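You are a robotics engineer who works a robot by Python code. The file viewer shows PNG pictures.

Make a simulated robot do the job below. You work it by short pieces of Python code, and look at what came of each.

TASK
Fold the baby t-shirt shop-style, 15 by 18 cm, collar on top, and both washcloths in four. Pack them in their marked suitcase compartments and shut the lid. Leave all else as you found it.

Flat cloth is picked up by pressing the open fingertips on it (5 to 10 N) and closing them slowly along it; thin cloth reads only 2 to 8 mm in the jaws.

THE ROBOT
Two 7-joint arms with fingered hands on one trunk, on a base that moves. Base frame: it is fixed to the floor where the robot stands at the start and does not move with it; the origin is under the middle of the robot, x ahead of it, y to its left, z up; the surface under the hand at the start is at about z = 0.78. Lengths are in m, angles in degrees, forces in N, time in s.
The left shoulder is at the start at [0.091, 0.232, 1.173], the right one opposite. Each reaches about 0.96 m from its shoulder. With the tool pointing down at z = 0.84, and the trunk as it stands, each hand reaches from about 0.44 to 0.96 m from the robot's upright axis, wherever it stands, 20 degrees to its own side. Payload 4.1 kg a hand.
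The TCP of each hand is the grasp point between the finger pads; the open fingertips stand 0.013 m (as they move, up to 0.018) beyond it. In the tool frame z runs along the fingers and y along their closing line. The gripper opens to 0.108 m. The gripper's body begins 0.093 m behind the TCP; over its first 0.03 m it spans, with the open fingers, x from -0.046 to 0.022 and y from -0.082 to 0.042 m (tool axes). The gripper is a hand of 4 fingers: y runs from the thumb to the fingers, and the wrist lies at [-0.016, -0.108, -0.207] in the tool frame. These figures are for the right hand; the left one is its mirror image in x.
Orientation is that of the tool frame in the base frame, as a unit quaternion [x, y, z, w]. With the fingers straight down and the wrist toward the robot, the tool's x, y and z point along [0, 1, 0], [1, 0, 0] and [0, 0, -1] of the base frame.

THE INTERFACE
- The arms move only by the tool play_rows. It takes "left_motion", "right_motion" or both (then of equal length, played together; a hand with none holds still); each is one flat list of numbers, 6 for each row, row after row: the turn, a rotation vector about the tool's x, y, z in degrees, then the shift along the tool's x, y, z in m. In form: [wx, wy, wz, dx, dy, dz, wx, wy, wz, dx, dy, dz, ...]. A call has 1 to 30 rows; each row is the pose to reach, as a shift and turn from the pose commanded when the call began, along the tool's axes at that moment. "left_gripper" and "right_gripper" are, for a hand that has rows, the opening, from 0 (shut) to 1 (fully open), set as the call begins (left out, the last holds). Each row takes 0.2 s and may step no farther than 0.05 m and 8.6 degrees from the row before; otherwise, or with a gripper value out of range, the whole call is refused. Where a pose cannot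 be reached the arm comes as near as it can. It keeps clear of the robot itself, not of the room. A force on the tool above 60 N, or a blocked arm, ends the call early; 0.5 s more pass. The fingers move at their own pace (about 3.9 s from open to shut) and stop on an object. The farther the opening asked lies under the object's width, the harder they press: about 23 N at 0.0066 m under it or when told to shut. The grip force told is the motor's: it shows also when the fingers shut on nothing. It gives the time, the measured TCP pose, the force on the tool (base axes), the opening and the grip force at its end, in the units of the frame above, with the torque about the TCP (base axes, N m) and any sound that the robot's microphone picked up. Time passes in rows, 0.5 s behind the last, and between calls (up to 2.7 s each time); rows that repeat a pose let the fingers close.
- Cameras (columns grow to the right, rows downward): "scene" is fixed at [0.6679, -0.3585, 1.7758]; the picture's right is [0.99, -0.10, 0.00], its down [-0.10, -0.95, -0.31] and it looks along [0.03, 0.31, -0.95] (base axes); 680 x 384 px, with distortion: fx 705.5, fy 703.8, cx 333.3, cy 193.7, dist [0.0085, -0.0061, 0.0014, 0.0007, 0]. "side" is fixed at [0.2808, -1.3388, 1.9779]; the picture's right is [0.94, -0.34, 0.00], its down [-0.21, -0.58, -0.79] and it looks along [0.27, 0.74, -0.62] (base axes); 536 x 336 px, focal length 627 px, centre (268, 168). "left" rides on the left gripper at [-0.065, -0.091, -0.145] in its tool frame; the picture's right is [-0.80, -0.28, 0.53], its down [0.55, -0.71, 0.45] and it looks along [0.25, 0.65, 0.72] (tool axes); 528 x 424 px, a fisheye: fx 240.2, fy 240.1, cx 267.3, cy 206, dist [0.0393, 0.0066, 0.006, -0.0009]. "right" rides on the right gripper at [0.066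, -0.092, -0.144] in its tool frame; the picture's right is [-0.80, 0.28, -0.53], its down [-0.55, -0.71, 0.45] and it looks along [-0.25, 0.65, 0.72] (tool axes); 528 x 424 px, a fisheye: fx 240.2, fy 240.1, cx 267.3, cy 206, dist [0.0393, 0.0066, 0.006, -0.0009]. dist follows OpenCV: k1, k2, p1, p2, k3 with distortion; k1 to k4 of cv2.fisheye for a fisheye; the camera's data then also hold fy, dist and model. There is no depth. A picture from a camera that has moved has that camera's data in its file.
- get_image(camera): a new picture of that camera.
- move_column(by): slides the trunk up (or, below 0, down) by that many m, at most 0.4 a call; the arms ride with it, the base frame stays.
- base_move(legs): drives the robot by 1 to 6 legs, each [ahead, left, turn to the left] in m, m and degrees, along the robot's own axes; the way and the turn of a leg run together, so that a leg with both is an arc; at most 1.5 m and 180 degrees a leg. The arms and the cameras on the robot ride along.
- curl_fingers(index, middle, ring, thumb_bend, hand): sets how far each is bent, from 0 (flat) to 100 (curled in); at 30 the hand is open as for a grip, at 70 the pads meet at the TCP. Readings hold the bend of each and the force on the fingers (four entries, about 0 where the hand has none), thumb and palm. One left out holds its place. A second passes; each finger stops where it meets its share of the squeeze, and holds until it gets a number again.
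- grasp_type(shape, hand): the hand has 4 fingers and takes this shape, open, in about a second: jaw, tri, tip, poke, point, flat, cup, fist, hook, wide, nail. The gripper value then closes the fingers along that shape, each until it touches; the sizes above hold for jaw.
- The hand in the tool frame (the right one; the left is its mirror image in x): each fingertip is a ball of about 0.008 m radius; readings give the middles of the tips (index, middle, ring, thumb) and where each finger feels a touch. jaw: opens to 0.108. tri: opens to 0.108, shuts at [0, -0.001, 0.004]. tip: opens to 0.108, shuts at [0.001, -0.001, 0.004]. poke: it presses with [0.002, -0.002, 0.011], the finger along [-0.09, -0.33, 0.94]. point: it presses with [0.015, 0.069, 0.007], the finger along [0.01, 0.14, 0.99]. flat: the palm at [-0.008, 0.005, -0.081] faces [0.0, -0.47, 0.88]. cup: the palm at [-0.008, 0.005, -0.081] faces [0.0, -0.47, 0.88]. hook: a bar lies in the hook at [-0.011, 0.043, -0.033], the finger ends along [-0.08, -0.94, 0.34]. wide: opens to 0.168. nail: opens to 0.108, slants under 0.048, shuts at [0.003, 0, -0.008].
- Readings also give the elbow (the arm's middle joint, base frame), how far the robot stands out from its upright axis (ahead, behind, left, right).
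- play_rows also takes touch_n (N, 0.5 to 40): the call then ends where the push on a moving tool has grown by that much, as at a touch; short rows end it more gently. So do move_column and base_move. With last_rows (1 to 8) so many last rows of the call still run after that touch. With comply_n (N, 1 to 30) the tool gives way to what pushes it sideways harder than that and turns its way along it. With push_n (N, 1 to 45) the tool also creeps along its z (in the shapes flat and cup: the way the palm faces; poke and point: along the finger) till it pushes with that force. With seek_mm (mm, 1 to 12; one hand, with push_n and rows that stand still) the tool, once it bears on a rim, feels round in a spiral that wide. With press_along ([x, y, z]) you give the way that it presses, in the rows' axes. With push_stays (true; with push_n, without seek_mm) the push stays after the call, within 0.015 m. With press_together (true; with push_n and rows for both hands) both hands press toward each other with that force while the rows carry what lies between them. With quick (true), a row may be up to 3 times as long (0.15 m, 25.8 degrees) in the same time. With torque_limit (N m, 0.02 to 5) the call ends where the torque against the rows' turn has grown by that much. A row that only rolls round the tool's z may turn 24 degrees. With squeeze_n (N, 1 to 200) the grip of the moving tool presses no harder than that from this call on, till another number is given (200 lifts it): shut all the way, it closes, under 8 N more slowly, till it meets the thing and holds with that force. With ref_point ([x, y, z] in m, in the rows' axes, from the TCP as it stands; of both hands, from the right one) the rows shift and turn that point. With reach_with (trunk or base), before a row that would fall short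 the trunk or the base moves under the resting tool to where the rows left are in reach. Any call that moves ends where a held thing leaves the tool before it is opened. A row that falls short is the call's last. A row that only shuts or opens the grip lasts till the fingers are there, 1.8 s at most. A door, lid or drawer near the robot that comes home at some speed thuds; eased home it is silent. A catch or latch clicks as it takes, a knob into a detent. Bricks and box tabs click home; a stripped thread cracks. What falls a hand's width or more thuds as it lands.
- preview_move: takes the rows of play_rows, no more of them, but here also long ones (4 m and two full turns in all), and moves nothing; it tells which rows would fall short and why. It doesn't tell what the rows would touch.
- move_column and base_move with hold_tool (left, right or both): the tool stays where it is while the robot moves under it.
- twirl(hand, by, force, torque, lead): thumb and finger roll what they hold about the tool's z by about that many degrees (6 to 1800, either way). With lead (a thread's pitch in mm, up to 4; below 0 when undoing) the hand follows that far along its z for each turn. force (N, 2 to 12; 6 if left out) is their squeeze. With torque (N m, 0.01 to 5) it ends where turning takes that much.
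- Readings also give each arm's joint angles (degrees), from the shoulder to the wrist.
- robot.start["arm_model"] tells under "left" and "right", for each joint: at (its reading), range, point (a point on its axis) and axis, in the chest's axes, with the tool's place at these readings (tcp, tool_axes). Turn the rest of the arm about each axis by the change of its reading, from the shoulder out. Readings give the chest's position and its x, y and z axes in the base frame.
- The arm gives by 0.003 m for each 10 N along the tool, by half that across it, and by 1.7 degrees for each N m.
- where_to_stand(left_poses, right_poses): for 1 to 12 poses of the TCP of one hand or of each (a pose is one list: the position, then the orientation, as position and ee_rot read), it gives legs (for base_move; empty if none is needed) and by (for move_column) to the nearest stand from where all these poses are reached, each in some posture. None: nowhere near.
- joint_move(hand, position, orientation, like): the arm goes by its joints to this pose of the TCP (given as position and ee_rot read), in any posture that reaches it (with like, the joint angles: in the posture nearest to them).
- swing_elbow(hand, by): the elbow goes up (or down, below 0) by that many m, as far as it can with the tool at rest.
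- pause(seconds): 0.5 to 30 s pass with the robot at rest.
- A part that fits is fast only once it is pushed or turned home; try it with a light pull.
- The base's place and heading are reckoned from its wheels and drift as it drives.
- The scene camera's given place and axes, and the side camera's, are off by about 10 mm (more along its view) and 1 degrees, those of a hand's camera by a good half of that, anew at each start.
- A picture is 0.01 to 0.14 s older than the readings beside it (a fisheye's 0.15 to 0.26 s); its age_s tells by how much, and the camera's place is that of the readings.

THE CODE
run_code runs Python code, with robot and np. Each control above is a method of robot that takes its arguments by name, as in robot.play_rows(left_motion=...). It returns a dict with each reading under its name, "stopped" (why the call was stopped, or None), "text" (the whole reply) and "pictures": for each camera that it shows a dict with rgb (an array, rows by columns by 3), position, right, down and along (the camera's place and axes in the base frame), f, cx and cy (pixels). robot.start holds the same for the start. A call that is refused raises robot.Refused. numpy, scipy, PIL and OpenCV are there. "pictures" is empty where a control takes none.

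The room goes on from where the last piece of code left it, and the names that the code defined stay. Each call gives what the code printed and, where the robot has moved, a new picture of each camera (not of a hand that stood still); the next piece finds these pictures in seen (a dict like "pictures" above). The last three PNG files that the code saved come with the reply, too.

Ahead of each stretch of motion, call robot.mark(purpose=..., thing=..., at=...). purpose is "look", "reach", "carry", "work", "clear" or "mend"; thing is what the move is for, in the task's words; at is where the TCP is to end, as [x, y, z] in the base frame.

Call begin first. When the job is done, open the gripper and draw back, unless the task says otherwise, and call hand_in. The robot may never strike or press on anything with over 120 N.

Request:
begin()

```text
The code runs in /workdir/runs/start0.
clock: 0.0
left_position: [0.6743, -0.0192, 1.1607]
left_ee_rot: [0.707, 0.708, 0.0, -0.001]
left_force: [0.0, 0.0, 0.0]
left_moment: [0.0, 0.0, 0.0]
left_gripper_width: 0.1076
left_finger_force: 0.1
left_shape: jaw
left_bend: [30.0, 30.0, 30.0, 30.0]
left_finger forces: [0.0, 0.0, 0.1, 0.0, 0.1, 0.0]
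left_fingertips: [[-0.0089, 0.0606, 0.0038], [0.0102, 0.0606, 0.0041], [0.0284, 0.062, 0.0001], [0.007, -0.0602, 0.002]]
left_joint angles: [100.9, 38.1, -67.4, 99.8, 70.5, -92.2, 81.9]
left_elbow: [0.45, 0.312, 1.283]
right_position: [0.4821, -0.4721, 1.0356]
right_ee_rot: [0.708, 0.706, 0.0, -0.001]
right_force: [0.0, 0.0, 0.0]
right_moment: [0.0, 0.0, 0.0]
right_gripper_width: 0.1078
right_finger_force: 0.0
right_shape: jaw
right_bend: [30.0, 30.0, 30.0, 30.0]
right_finger forces: [0.0, 0.0, 0.0, 0.0, 0.1, 0.0]
right_fingertips: [[0.009, 0.061, 0.0045], [-0.0095, 0.0623, 0.0045], [-0.0278, 0.062, 0.0], [-0.0071, -0.0609, 0.0029]]
right_joint angles: [10.2, 135.4, -30.3, 134.9, 76.9, -19.4, 56.3]
right_elbow: [0.071, -0.519, 1.412]
trunk travel left (down, up): [-0.655, 0.285]
robot x, y, heading: [0.0006, 0.0011, -0.1]
stands out: [0.76, 0.29, 0.37, 0.6]
chest position: [0.004, -0.0019, 1.1482]
chest axes: [[1.0, 0.0001, -0.0035], [-0.0001, 1.0, 0.0016], [0.0035, -0.0016, 1.0]]
at 0 s; pictures: scene, right, left, side
```

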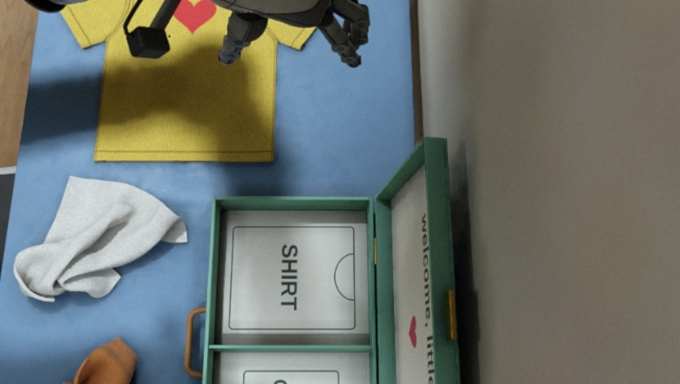

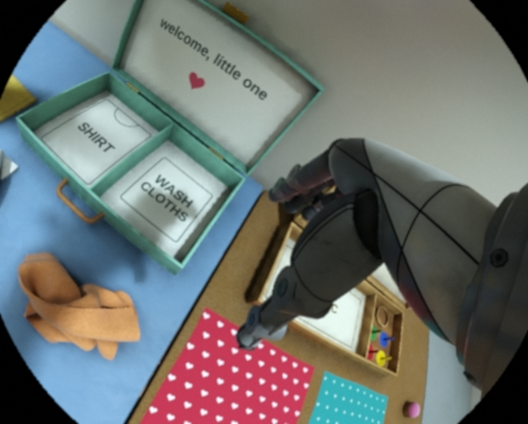

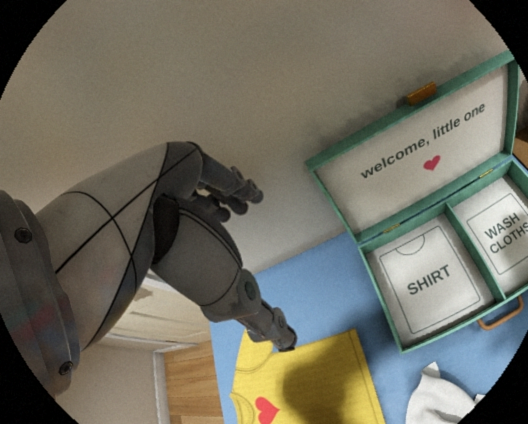

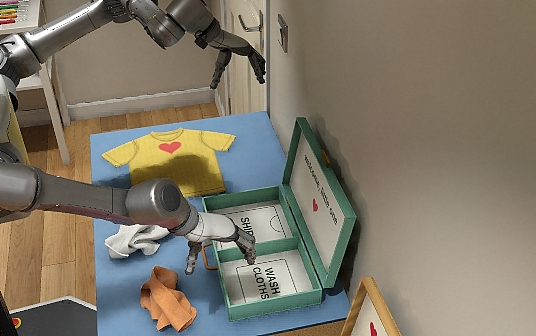

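```python
import cv2, numpy as np
from PIL import Image
S=robot.start
print(S.keys())
for k,p in S['pictures'].items():
    print(k,{a:(b if a!='rgb' else b.shape) for a,b in p.items()})
print(S['arm_model'])
def save(img,name,s=2):
    Image.fromarray(cv2.resize(img,None,fx=s,fy=s,interpolation=cv2.INTER_CUBIC)).save(name)
save(S['pictures']['scene']['rgb'],'a.png',2.5)
save(S['pictures']['side']['rgb'],'b.png',3)
save(S['pictures']['right']['rgb'],'c.png',2.5)
```

```text
dict_keys(['stopped', 'text', 'clock', 'left_position', 'left_ee_rot', 'left_force', 'left_moment', 'left_gripper_width', 'left_finger_force', 'left_shape', 'left_bend', 'left_finger forces', 'left_fingertips', 'left_joint angles', 'left_elbow', 'right_position', 'right_ee_rot', 'right_force', 'right_moment', 'right_gripper_width', 'right_finger_force', 'right_shape', 'right_bend', 'right_finger forces', 'right_fingertips', 'right_joint angles', 'right_elbow', 'trunk travel left (down, up)', 'robot x, y, heading', 'stands out', 'chest position', 'chest axes', 'pictures', 'arm_model'])
scene {'position': array([ 0.6679, -0.3585,  1.7758]), 'right': array([ 0.995 , -0.1003,  0.    ]), 'down': array([-0.0954, -0.9457, -0.3107]), 'along': array([ 0.0312,  0.3091, -0.9505]), 'f': 705.5, 'cx': 333.3, 'cy': 193.7, 'fy': 703.8, 'dist': array([ 0.0085, -0.0061,  0.0014,  0.0007,  0.    ]), 'model': 'radial', 'age_s': 0.039, 'rgb': (384, 680, 3)}
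right {'position': array([ 0.3906, -0.4071,  1.1803]), 'right': array([ 0.2832, -0.7989,  0.5307]), 'down': array([-0.7075, -0.5475, -0.4468]), 'along': array([ 0.6475, -0.2489, -0.7202]), 'f': 240.2, 'cx': 267.3, 'cy': 206.0, 'fy': 240.1, 'dist': array([ 0.0393,  0.0066,  0.006 , -0.0009]), 'model': 'fisheye', 'age_s': 0.17, 'rgb': (424, 528, 3)}
left {'position': array([ 0.5836, -0.0844,  1.3048]), 'right': array([-0.284 , -0.7973, -0.5326]), 'down': array([-0.7073,  0.5493, -0.4451]), 'along': array([ 0.6473,  0.2503, -0.72  ]), 'f': 240.2, 'cx': 267.3, 'cy': 206.0, 'fy': 240.1, 'dist': array([ 0.0393,  0.0066,  0.006 , -0.0009]), 'model': 'fisheye', 'age_s': 0.235, 'rgb': (424, 528, 3)}
side {'position': array([ 0.2808, -1.3388,  1.9779]), 'right': array([ 0.9415, -0.337 ,  0.    ]), 'down': array([-0.208 , -0.5813, -0.7867]), 'along': array([ 0.2651,  0.7407, -0.6174]), 'f': 627.0, 'cx': 268.0, 'cy': 168.0, 'age_s': 0.027, 'rgb': (336, 536, 3)}
{'left': {'at': [100.89, 38.11, -67.37, 99.84, 70.52, -92.2, 81.86], 'range': [[-66.0, 170.0], [-23.0, 147.0], [-147.0, 147.0], [2.0, 144.0], [-164.0, 164.0], [-115.0, 115.0], [-172.0, 172.0]], 'point': [[0.066, 0.1675, 0.0003], [0.0873, 0.2335, 0.0249], [0.1925, 0.2668, 0.0567], [0.446, 0.3143, 0.1362], [0.4854, 0.2137, 0.1582], [0.5569, 0.001, 0.2239], [0.5903, 0.001, 0.1801]], 'axis': [[0.001, -0.9558, -0.294], [-0.1922, -0.2887, 0.9379], [-0.9163, -0.2895, -0.2769], [0.3126, -0.0847, -0.9461], [-0.0902, 0.9889, -0.1183], [-0.7872, -0.1435, -0.5998], [-0.6062, 0.001, 0.7953]], 'slides': [False, False, False, False, False, False, False], 'tcp': [0.6663, -0.0155, 0.0175], 'tool_axes': [[-0.0009, 1.0, -0.0019], [1.0, 0.0009, 0.0055], [0.0055, -0.0019, -1.0]]}, 'right': {'at': [10.2, 135.41, -30.3, 134.87, 76.93, -19.44, 56.25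], 'range': [[-66.0, 170.0], [-23.0, 147.0], [-147.0, 147.0], [2.0, 144.0], [-164.0, 164.0], [-115.0, 115.0], [-172.0, 172.0]], 'point': [[0.066, -0.1638, 0.0008], [0.0699, -0.2373, 0.0013], [0.06, -0.318, 0.0823], [0.0662, -0.5163, 0.2653], [0.1609, -0.51, 0.2092], [0.3654, -0.4845, 0.0989], [0.3988, -0.4847, 0.0552]], 'axis': [[-0.001, -0.9549, 0.2971], [-0.9836, -0.0526, -0.1724], [-0.0861, -0.7031, 0.7059], [0.3595, 0.6388, 0.6802], [0.7193, 0.2747, -0.6381], [0.6604, -0.5555, 0.5053], [0.6065, -0.0022, -0.7951]], 'slides': [False, False, False, False, False, False, False], 'tcp': [0.4749, -0.4688, -0.1074], 'tool_axes': [[0.0013, 1.0, -0.0018], [1.0, -0.0013, 0.0058], [0.0058, -0.0018, -1.0]]}}
at 0 s; pictures: a.png, b.png, c.png
```

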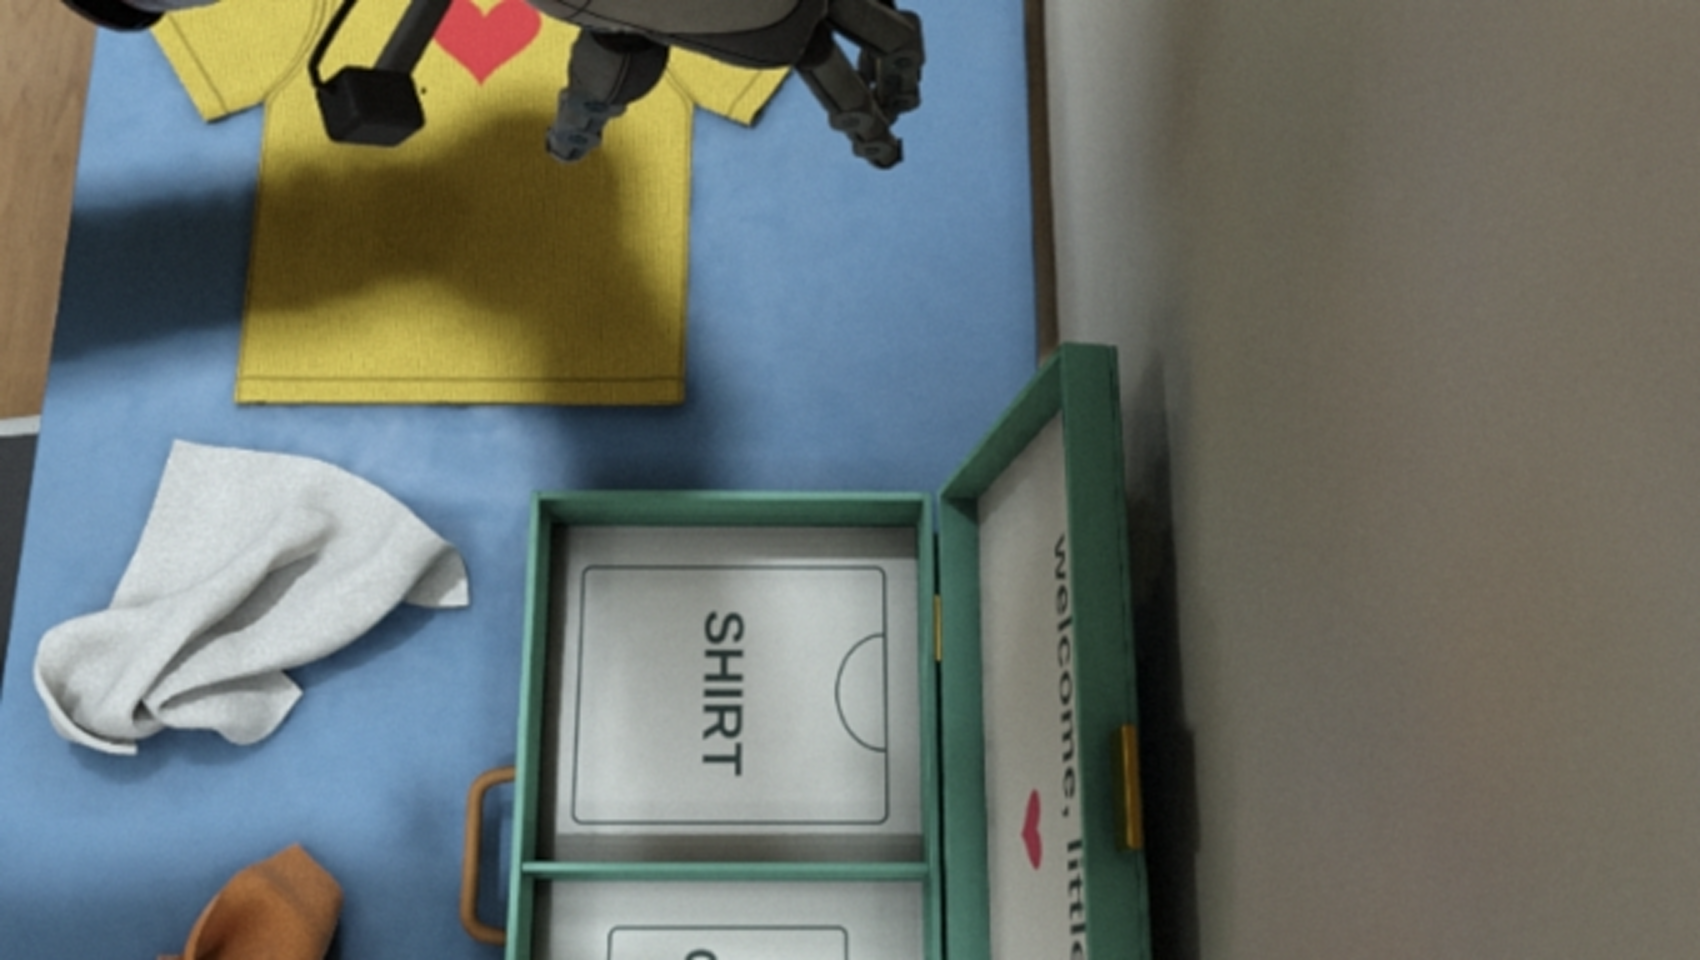

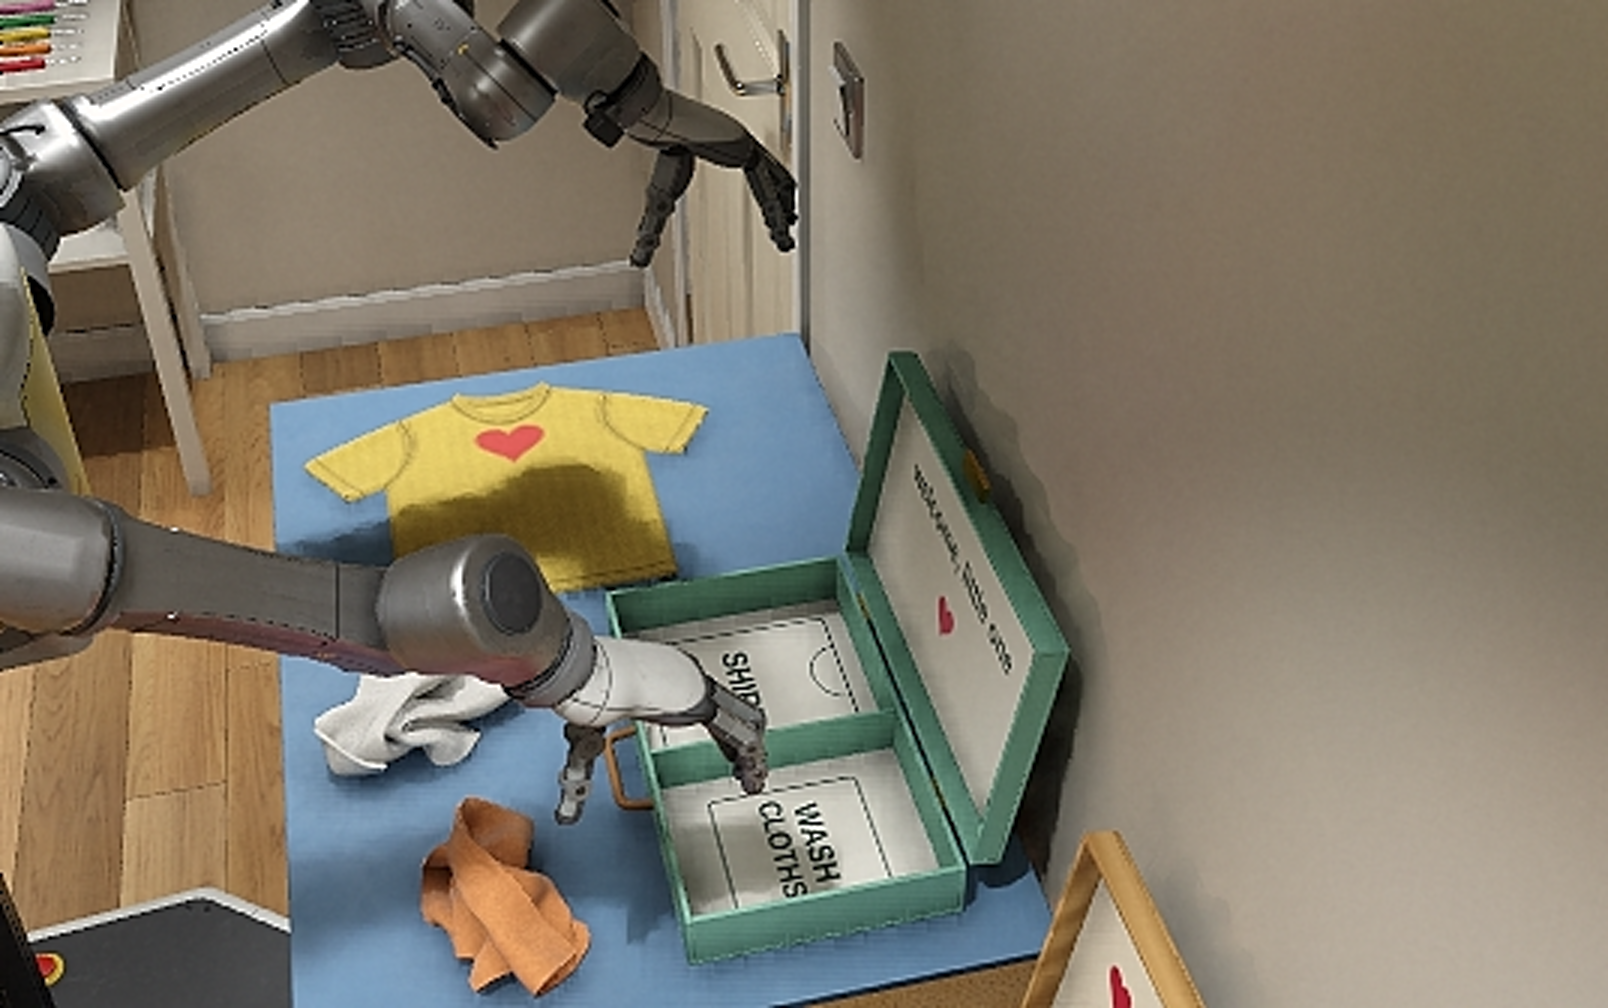

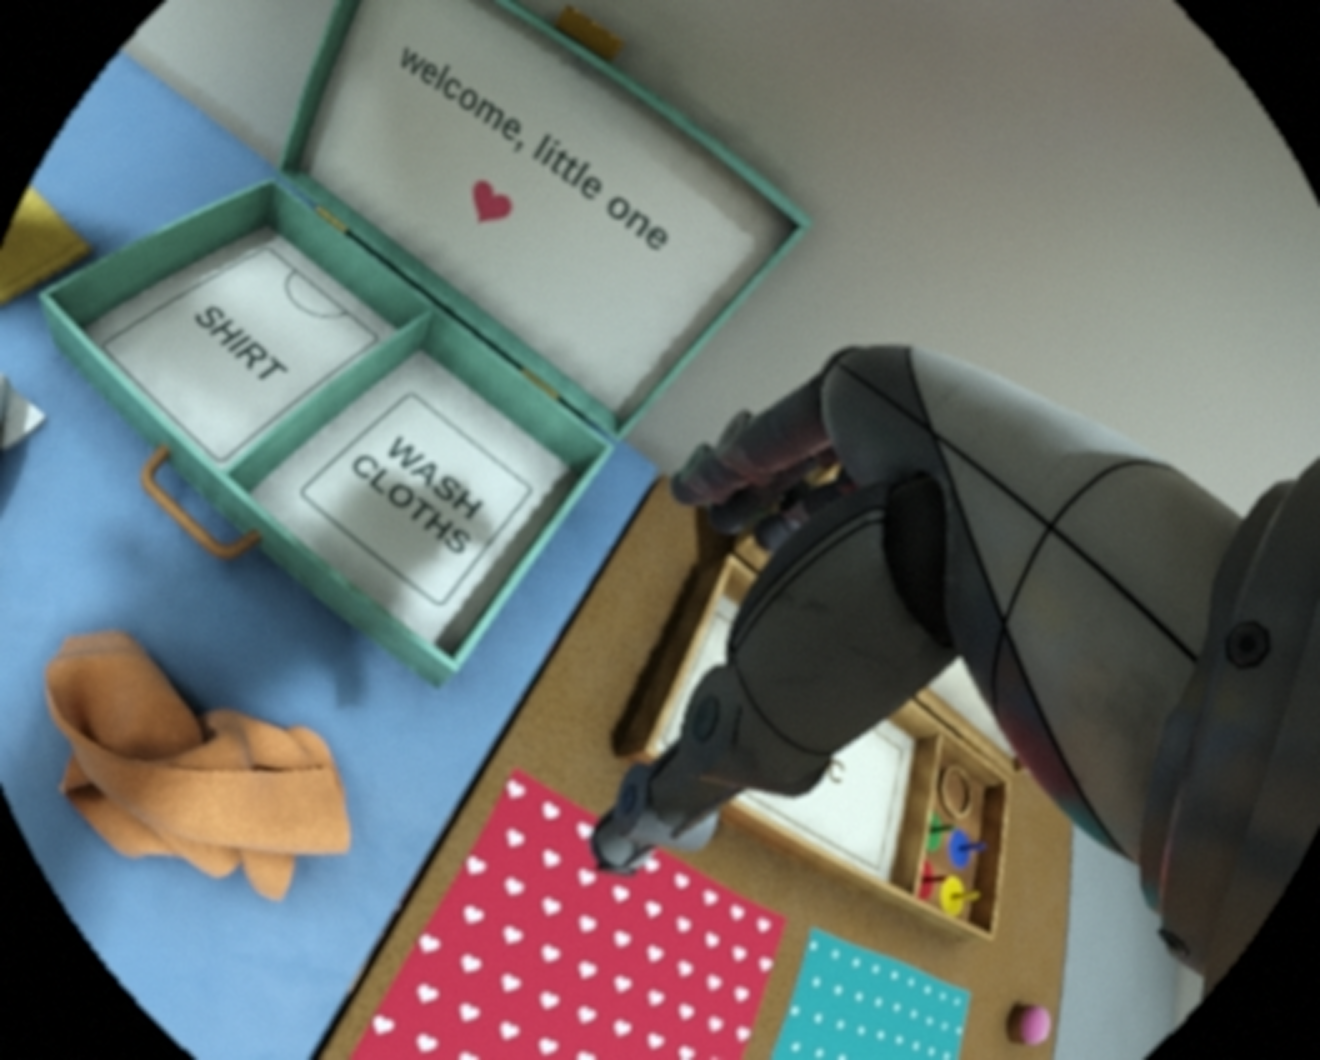

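```python
from scipy.spatial.transform import Rotation as R, Slerp
def proj(p,P):
    P=np.asarray(P,float); sh=P.shape[:-1]; P=P.reshape(-1,3)
    d=P-p['position']; X=d@p['right']; Y=d@p['down']; Z=d@p['along']
    fx=p['f']; fy=p.get('fy',fx); m=p.get('model')
    if m=='fisheye':
        r=np.hypot(X,Y); th=np.arctan2(r,Z); k=p['dist']
        td=th*(1+k[0]*th**2+k[1]*th**4+k[2]*th**6+k[3]*th**8)
        u=fx*td*X/np.maximum(r,1e-9)+p['cx']; v=fy*td*Y/np.maximum(r,1e-9)+p['cy']
        u[th>1.4]=-1e4
    else:
        x=X/Z;y=Y/Z
        if m=='radial':
            k1,k2,p1,p2,k3=p['dist']; r2=x*x+y*y; s=1+k1*r2+k2*r2**2+k3*r2**3
            x,y=x*s+2*p1*x*y+p2*(r2+2*x*x), y*s+p1*(r2+2*y*y)+2*p2*x*y
        u=fx*x+p['cx']; v=fy*y+p['cy']; u[Z<=0]=-1e4
    return np.stack([u,v],-1).reshape(sh+(2,))
def ray(p,uv):
    fx=p['f']; fy=p.get('fy',fx); m=p.get('model')
    K=np.array([[fx,0,p['cx']],[0,fy,p['cy']],[0,0,1.]])
    a=np.array(uv,float).reshape(1,1,2)
    if m=='fisheye': x,y=cv2.fisheye.undistortPoints(a,K,np.array(p['dist'],float))[0,0]
    elif m=='radial': x,y=cv2.undistortPoints(a,K,np.array(p['dist'],float))[0,0]
    else: x,y=(uv[0]-p['cx'])/fx,(uv[1]-p['cy'])/fy
    d=x*p['right']+y*p['down']+p['along']; return d/np.linalg.norm(d)
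def onz(p,uv,z=0.78):
    d=ray(p,uv); return p['position']+d*(z-p['position'][2])/d[2]
def tri(obs):
    A=np.zeros((3,3));b=np.zeros(3)
    for p,uv in obs:
        d=ray(p,uv); M=np.eye(3)-np.outer(d,d); A+=M;b+=M@p['position']
    X=np.linalg.solve(A,b)
    return X,[np.round(proj(p,X)-np.array(uv),1) for p,uv in obs]
def ortho(p,z=0.78,xr=(0.2,0.95),yr=(-0.65,0.5),res=0.001,grid=0.05,name=None,pts=None):
    # picture: up = +x, left = +y
    xs=np.arange(xr[1],xr[0],-res); ys=np.arange(yr[1],yr[0],-res)
    Y,X=np.meshgrid(ys,xs); P=np.stack([X,Y,np.full_like(X,z)],-1)
    uv=proj(p,P).astype(np.float32)
    im=cv2.remap(p['rgb'],uv[...,0],uv[...,1],cv2.INTER_CUBIC)
    if grid:
        ov=im.copy()
        for x in np.arange(np.ceil(xr[0]/grid-1e-6)*grid,xr[1],grid):
            r=int(round((xr[1]-x)/res)); cv2.line(ov,(0,r),(im.shape[1],r),(255,255,255),1)
        for y in np.arange(np.ceil(yr[0]/grid-1e-6)*grid,yr[1],grid):
            c=int(round((yr[1]-y)/res)); cv2.line(ov,(c,0),(c,im.shape[0]),(255,255,255),1)
        im=cv2.addWeighted(ov,0.3,im,0.7,0)
        for x in np.arange(np.ceil(xr[0]/grid-1e-6)*grid,xr[1],grid):
            r=int(round((xr[1]-x)/res)); cv2.putText(im,'%.2f'%x,(2,r-2),0,0.4,(255,60,60),1)
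        for y in np.arange(np.ceil(yr[0]/grid-1e-6)*grid,yr[1],grid):
            c=int(round((yr[1]-y)/res)); cv2.putText(im,'%.2f'%y,(c+1,12),0,0.4,(255,60,60),1)
    if pts is not None:
        for q in pts: cv2.circle(im,(int(round((yr[1]-q[1])/res)),int(round((xr[1]-q[0])/res))),3,(255,0,255),-1)
    if name: Image.fromarray(im).save(name)
    return im
P0=S['pictures']
ortho(P0['scene'],name='a.png',res=0.0008);ortho(P0['side'],name='b.png',res=0.0008);ortho(P0['right'],name='c.png',res=0.0008,yr=(-0.9,0.2));
```

```text
at 0 s; pictures: a.png, b.png, c.png
```

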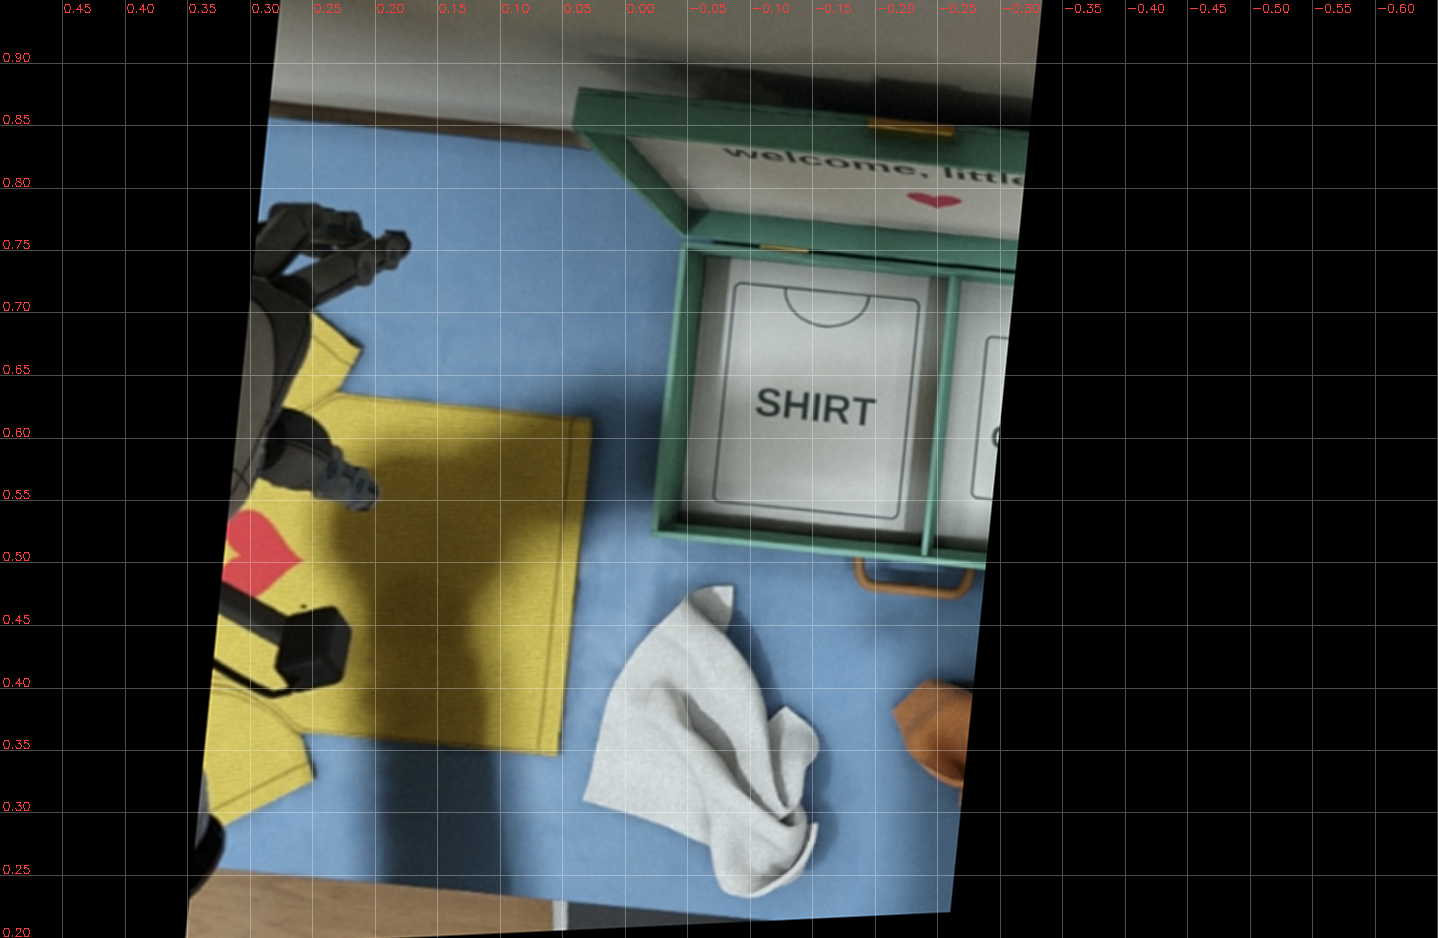

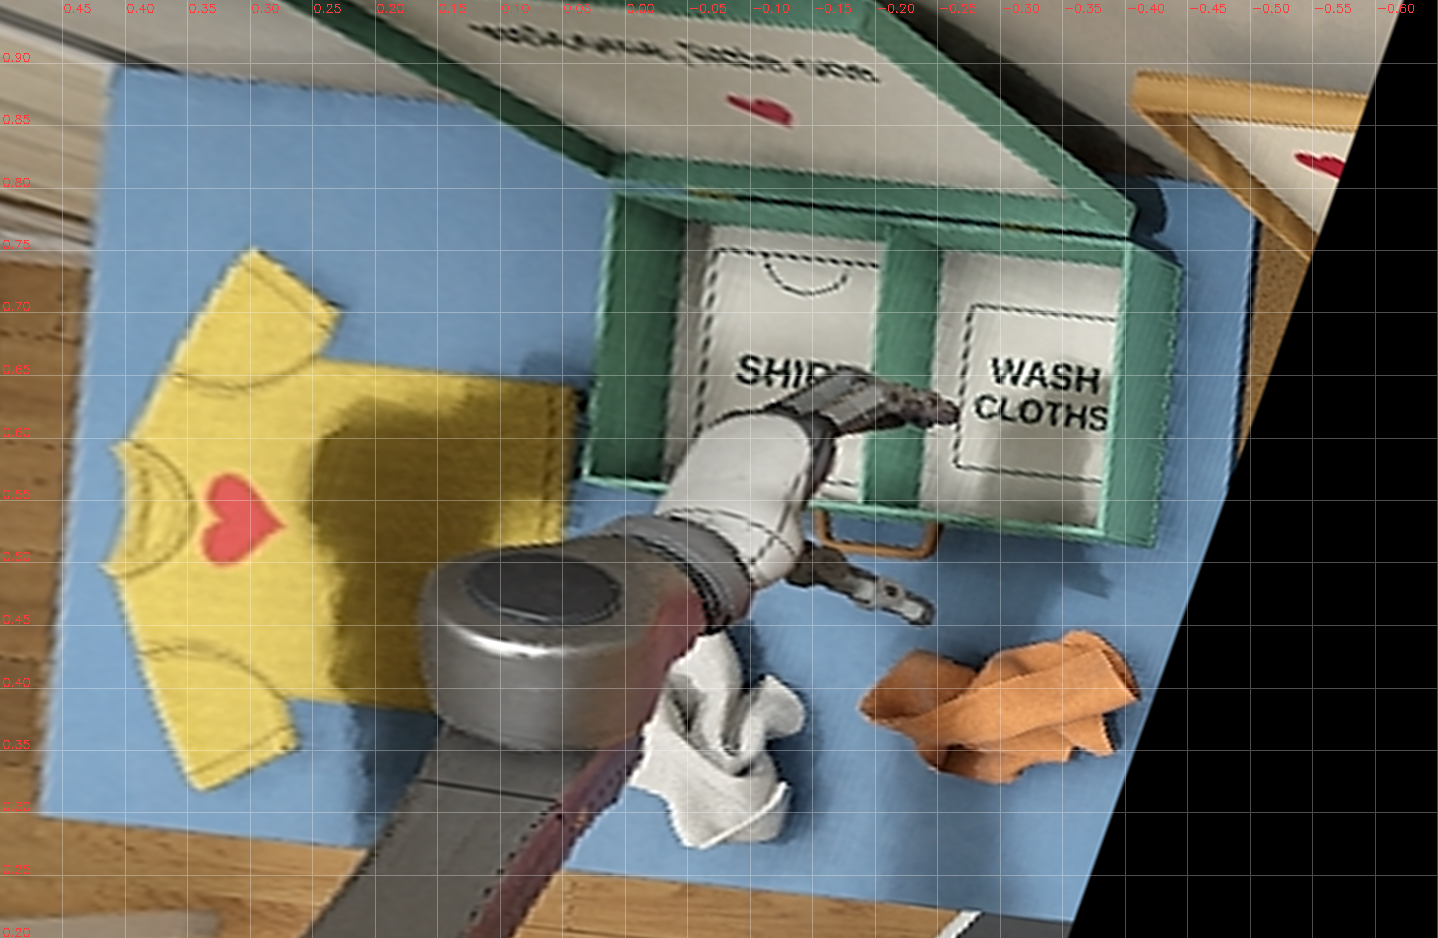

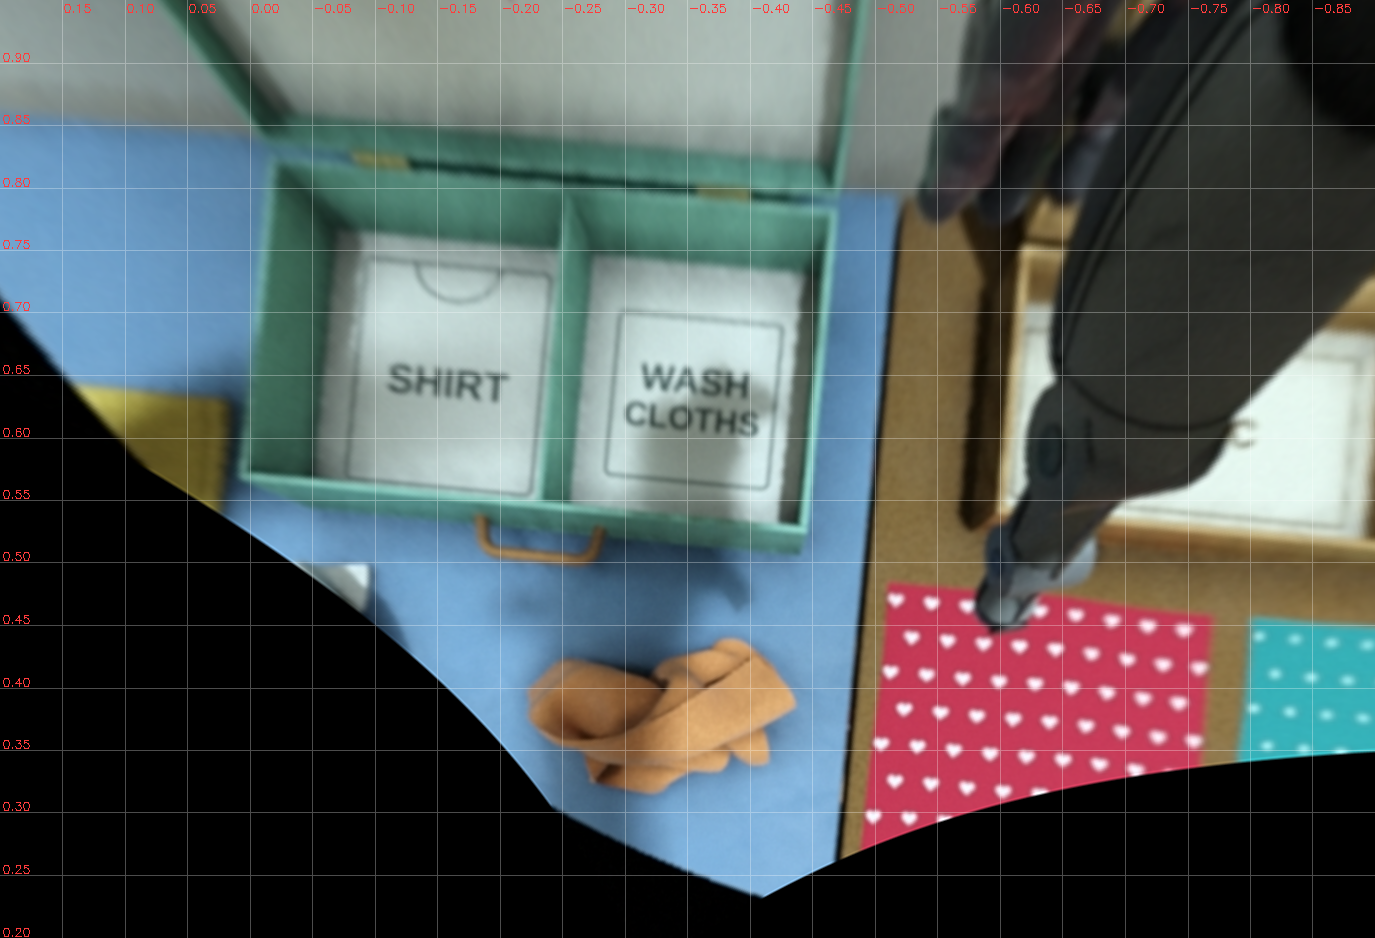

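```python
def crop(p,box,s,name,pts=None,step=10):
    x0,y0,x1,y1=box; im=p['rgb'] if isinstance(p,dict) else p
    M=np.array([[s,0,-x0*s],[0,s,-y0*s]],float)
    c=cv2.warpAffine(im,M,(int((x1-x0)*s),int((y1-y0)*s)),flags=cv2.INTER_CUBIC)
    for x in range((x0//step+1)*step,x1,step):
        cv2.line(c,(int((x-x0)*s),0),(int((x-x0)*s),6),(255,0,0),1)
        if x%(2*step)==0: cv2.putText(c,str(x),(int((x-x0)*s)-12,18),0,0.4,(255,0,0),1)
    for y in range((y0//step+1)*step,y1,step):
        cv2.line(c,(0,int((y-y0)*s)),(6,int((y-y0)*s)),(255,0,0),1)
        if y%(2*step)==0: cv2.putText(c,str(y),(8,int((y-y0)*s)+4),0,0.4,(255,0,0),1)
    if pts is not None:
        for q in pts: cv2.circle(c,(int(round((q[0]-x0)*s)),int(round((q[1]-y0)*s))),3,(255,0,255),-1)
    Image.fromarray(c).save(name)
def pose(r,h): return np.array(r[h+'_position'],float),R.from_quat(r[h+'_ee_rot'])
def tips(r,h):
    p,q=pose(r,h); return p+q.apply(np.array(r[h+'_fingertips']))
T=np.vstack([tips(S,'left'),tips(S,'right')])
crop(P0['left'],(200,130,528,424),4,'a.png',proj(P0['left'],T))
crop(P0['side'],(80,40,380,336),4,'b.png',proj(P0['side'],T))
crop(P0['scene'],(0,0,480,384),3,'c.png',proj(P0['scene'],T))
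print(proj(P0['side'],T),proj(P0['scene'],T[:4]))
```

```text
[[262.43126606  85.43510467]
 [259.96783487  81.93629679]
 [258.15799272  77.12123769]
 [215.00981594  90.03825829]
 [244.85695362 255.31052147]
 [248.22094382 261.33044935]
 [250.84442607 266.07688118]
 [189.43337766 274.96683953]] [[367.46063123  65.09219902]
 [365.20256886  48.13293327]
 [364.66968409  29.85258324]
 [243.33388904  60.94279341]]
at 0 s; pictures: a.png, b.png, c.png
```

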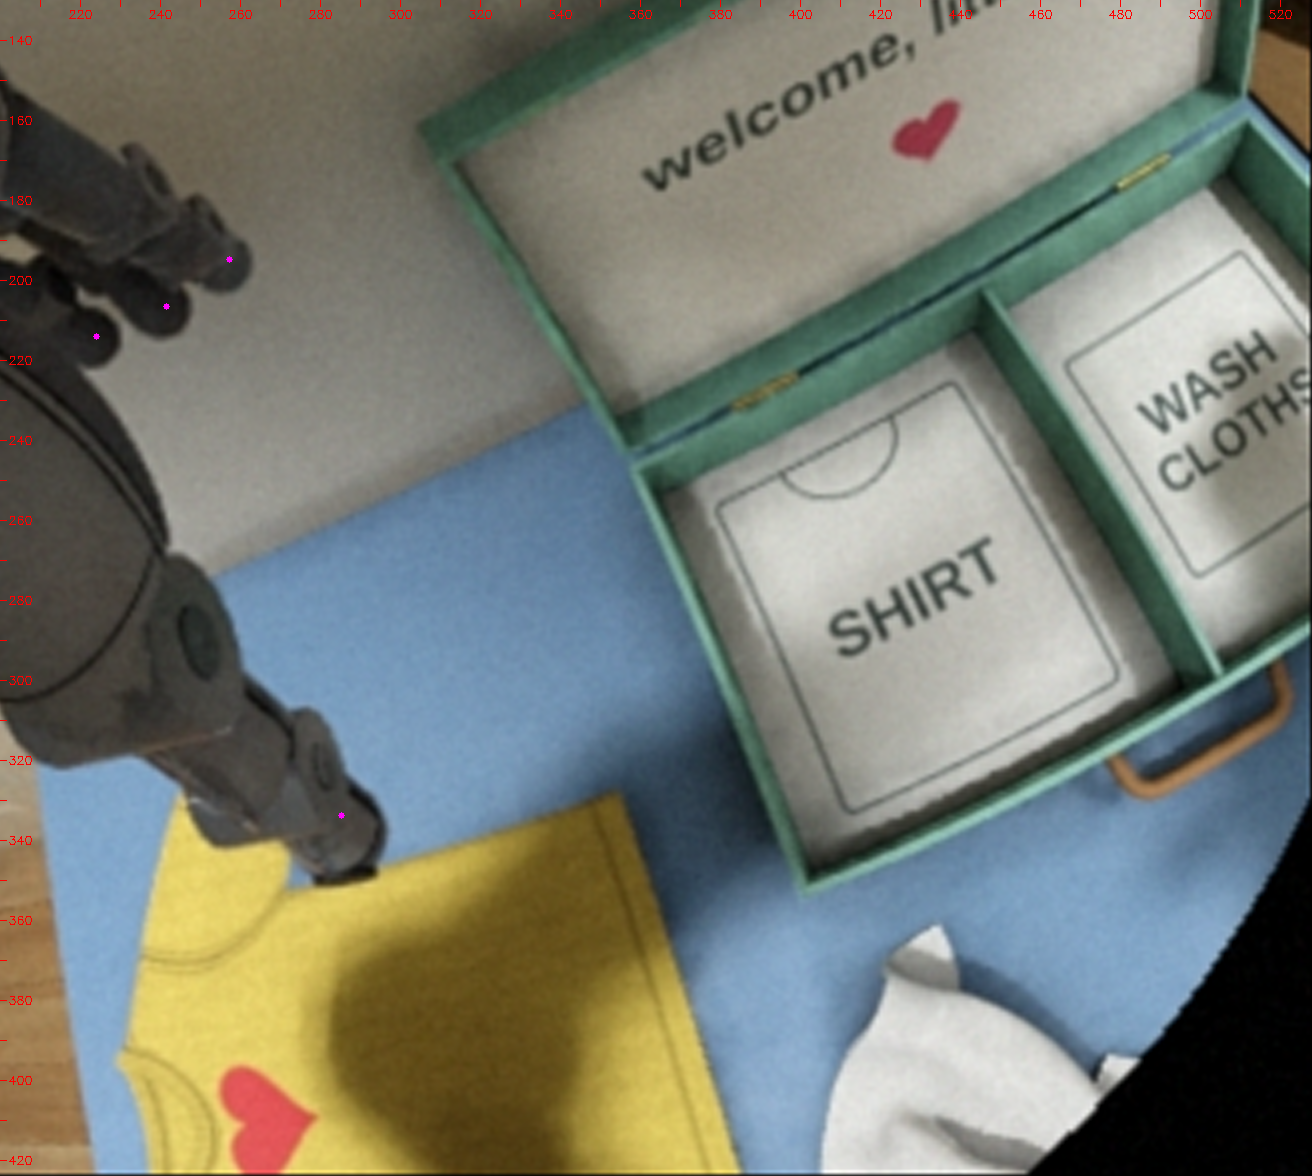

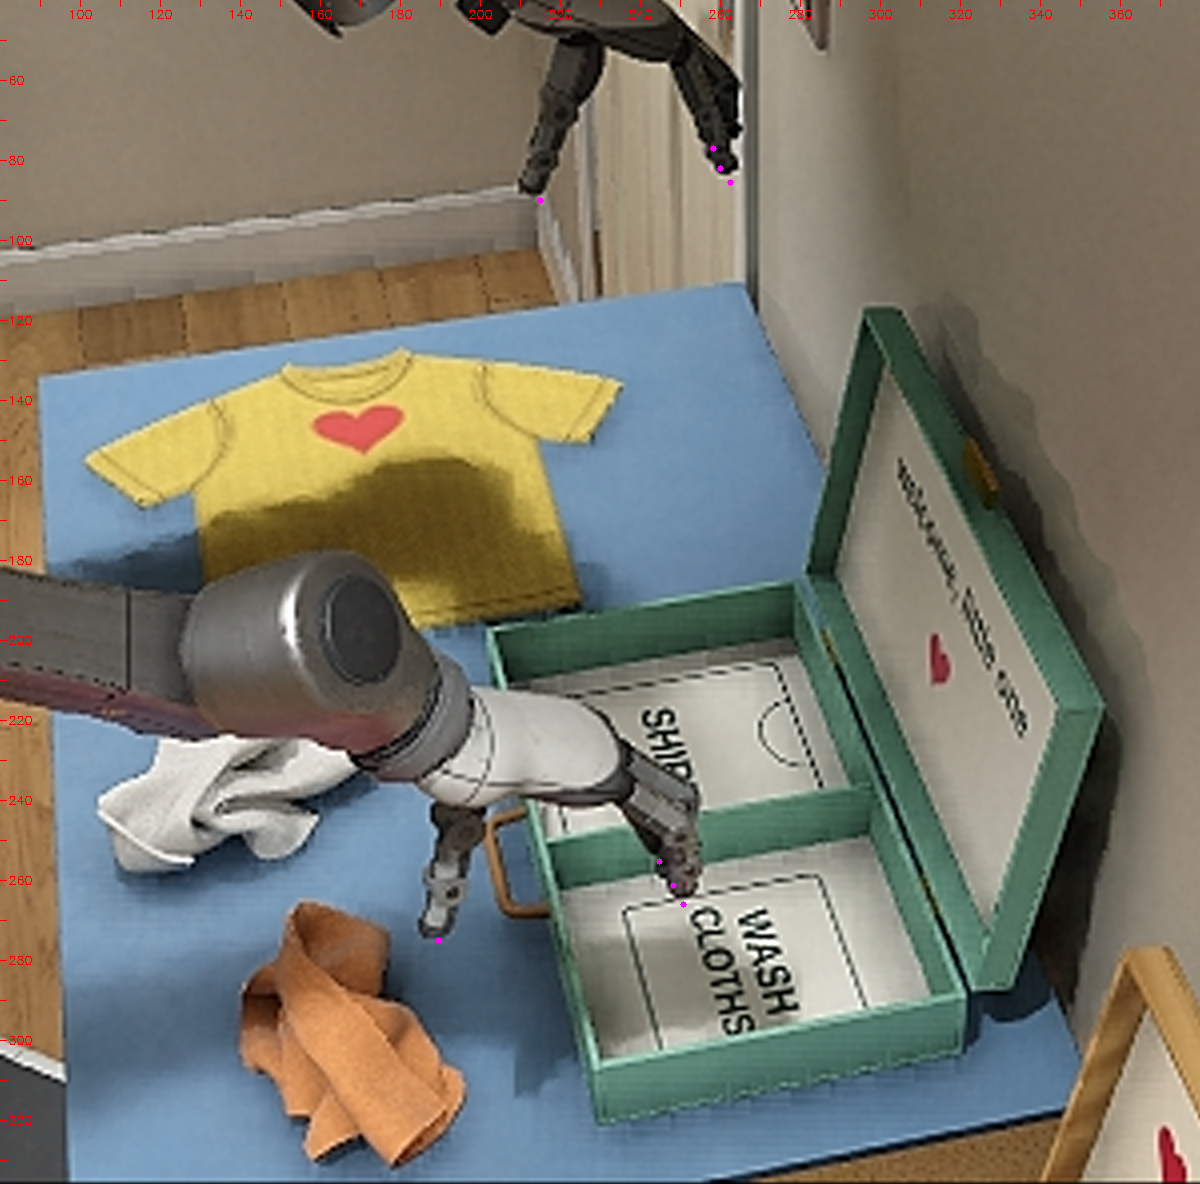

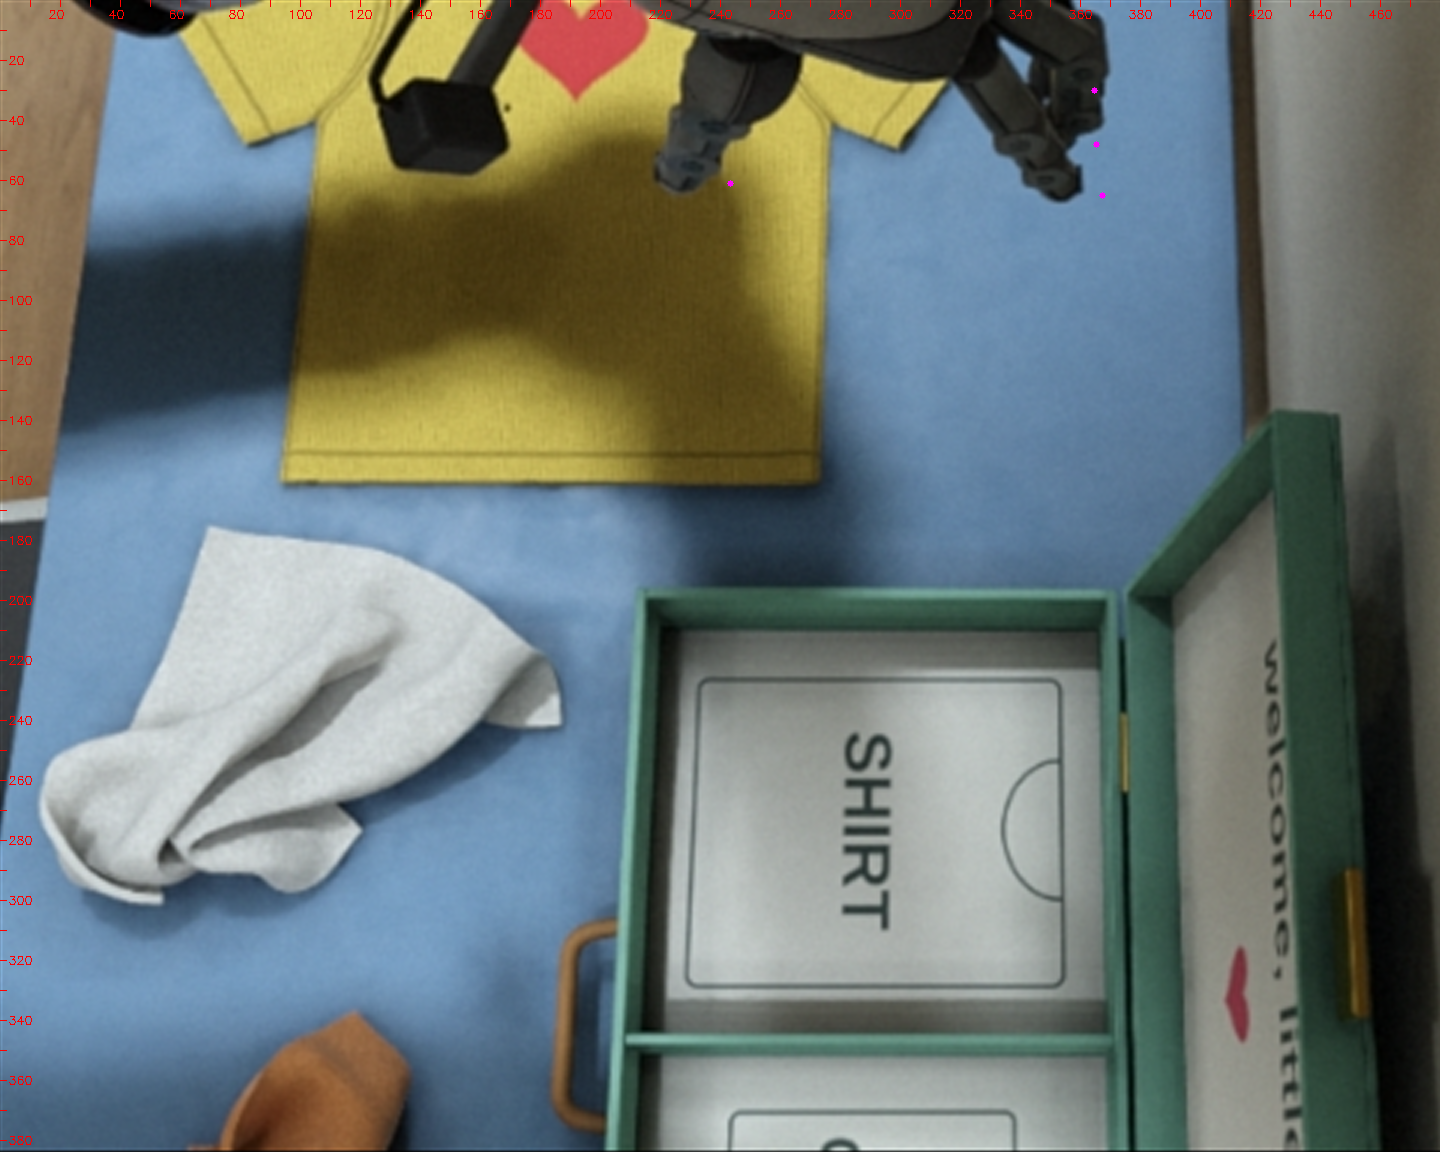

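```python
from scipy.optimize import least_squares
L=lambda x,y:(200+x/4,130+y/4); D=lambda x,y:(80+x/4,40+y/4); C=lambda x,y:(x/3,y/3); Rr=lambda x,y:((x+.5)/2.5-.5,(y+.5)/2.5-.5)
obs={
 'hemF':dict(left=L(620,790),side=D(583,606),scene=C(820,484),right=Rr(92,250)),
 'pitF':dict(left=L(290,890),side=D(538,438),scene=C(831,124)),
 'heart':dict(left=L(319,1118),side=D(362,455),scene=C(576,101)),
 'pitN':dict(side=D(194,492),scene=C(316,124)),
 'slvN':dict(side=D(146,509),scene=C(247,146)),
 'slvF':dict(side=D(591,442),scene=C(903,150)),
 'neckF':dict(left=L(116,1058),side=D(404,349)),
 'boxFL':dict(left=L(803,893),side=D(486,626),scene=C(638,590),right=Rr(39,295)),
 'boxBL':dict(left=L(632,465),side=D(800,580),scene=C(1116,591),right=Rr(278,180)),
 'boxBR':dict(left=L(1250,115),side=D(966,991),right=Rr(614,444)),
 'boxFR':dict(side=D(596,1068),right=Rr(453,671)),
 'oBL':dict(left=L(714,506),side=D(775,662),scene=C(1060,679),right=Rr(273,246)),
 'oBR':dict(left=L(956,379),scene=C(1064,987),right=Rr(380,334)),
 'oFL':dict(left=L(848,816),scene=C(700,679),right=Rr(102,345)),
 'oFR':dict(left=L(1122,678),scene=C(687,987),right=Rr(220,461)),
 'wBL':dict(left=L(1064,361),side=D(819,874),scene=C(1014,1111),right=Rr(412,391)),
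 'wFL':dict(left=L(1197,580),side=D(623,909),scene=C(731,1111),right=Rr(300,494)),
 'wBR':dict(left=L(1243,249),right=Rr(533,487)),
 'lidL':dict(left=L(437,161),side=D(866,309),scene=C(1275,411)),
 'lidR':dict(side=D(1057,706),right=Rr(812,222)),
 'wcorner':dict(left=L(940,923),scene=C(563,726),right=Rr(46,418)),
}
known=[('side',T[3],D(533,184)),('side',T[0],D(724,163)),('side',T[7],D(436,925)),('side',T[6],D(680,885)),('scene',T[0],C(1058,177)),('scene',T[3],C(681,168)),
 ('left',T[0],L(226,264)),('left',T[1],L(161,310)),('left',T[2],L(91,339))]
cams=['scene','side','left','right']
def adj(p,x):
    q=dict(p); Mx=np.stack([p['right'],p['down'],p['along']],1)
    U,_,Vt=np.linalg.svd(Mx); Mx=U@Vt
    M2=Mx@R.from_rotvec(x[:3]).as_matrix(); q['position']=p['position']+Mx@x[3:6]
    q['right'],q['down'],q['along']=M2.T; return q
names=list(obs); X0=np.array([tri([(P0[c],uv) for c,uv in obs[n].items()])[0] for n in names])
flat=['hemF','pitF','heart','pitN','slvN','slvF','neckF']
def res(x):
    cs={c:adj(P0[c],x[6*i:6*i+6]) for i,c in enumerate(cams)}; X=x[25:].reshape(-1,3); r=[]
    for i,c in enumerate(cams):
        k=1 if i<2 else 0.55
        r+=list(x[6*i:6*i+3]/np.radians(0.7*k))+list(x[6*i+3:6*i+6]/(np.array([.007,.007,.012])*k))
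    for n,Xi in zip(names,X):
        for c,uv in obs[n].items(): r+=list((proj(cs[c],Xi)-uv)/0.7)
        if n in flat: r.append((Xi[2]-x[24])/0.001)
    for c,Xk,uv in known: r+=list((proj(cs[c],Xk)-uv)/1.0)
    r.append((x[24]-0.782)/0.01)
    return np.array(r)
sol=least_squares(res,np.r_[np.zeros(24),0.78,X0.ravel()],loss='soft_l1')
CAL={c:sol.x[6*i:6*i+6] for i,c in enumerate(cams)}
for c in cams: print(c,np.degrees(CAL[c][:3]).round(2),CAL[c][3:].round(4))
print('z',sol.x[24],'rms',np.sqrt(np.mean(sol.fun**2)))
for n,Xi in zip(names,sol.x[25:].reshape(-1,3)): print(n,Xi.round(4))
def cam(name,p=None): 
    p=p if p is not None else robot.get_image(camera=name)
    if 'pictures' in p: p=p['pictures'][name]
    return adj(p,CAL[name])
ortho(cam('scene',P0['scene']),z=sol.x[24],name='a.png',res=0.0008);ortho(cam('side',P0['side']),z=sol.x[24],name='b.png',res=0.0008);ortho(cam('left',P0['left']),z=sol.x[24],name='c.png',res=0.0008);
```

```text
scene [-0.22  1.15  0.19] [ 0.0012  0.0028 -0.0023]
side [-0.43  0.09  0.22] [-0.0001 -0.001   0.0008]
left [-0.03  0.19 -0.18] [ 0.0005 -0.001  -0.001 ]
right [ 0.02 -0.2   0.64] [ 0.001  -0.0009  0.0054]
z 0.7830502371207506 rms 0.49638476503435286
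hemF [0.6374 0.0153 0.7829]
pitF [0.6607 0.2178 0.7832]
heart [0.5267 0.2453 0.783 ]
pitN [0.3912 0.2447 0.7831]
slvN [0.3547 0.2354 0.783 ]
slvF [0.6975 0.1986 0.7832]
neckF [0.5913 0.379  0.783 ]
boxFL [ 0.5509 -0.0487  0.8359]
boxBL [ 0.7728 -0.0731  0.8354]
boxBR [ 0.7288 -0.4597  0.8384]
boxFR [ 0.5089 -0.437   0.8338]
oBL [ 0.7453 -0.0998  0.7892]
oBR [ 0.7288 -0.2459  0.7927]
oFL [ 0.5721 -0.0812  0.7878]
oFR [ 0.5565 -0.227   0.7892]
wBL [ 0.7004 -0.2993  0.7894]
wFL [ 0.5724 -0.2855  0.7871]
wBR [ 0.6862 -0.4252  0.7911]
lidL [ 0.8147 -0.0781  1.0594]
lidR [ 0.7685 -0.4659  1.0606]
wcorner [ 0.5043 -0.0961  0.7827]
at 0 s; pictures: a.png, b.png, c.png
```

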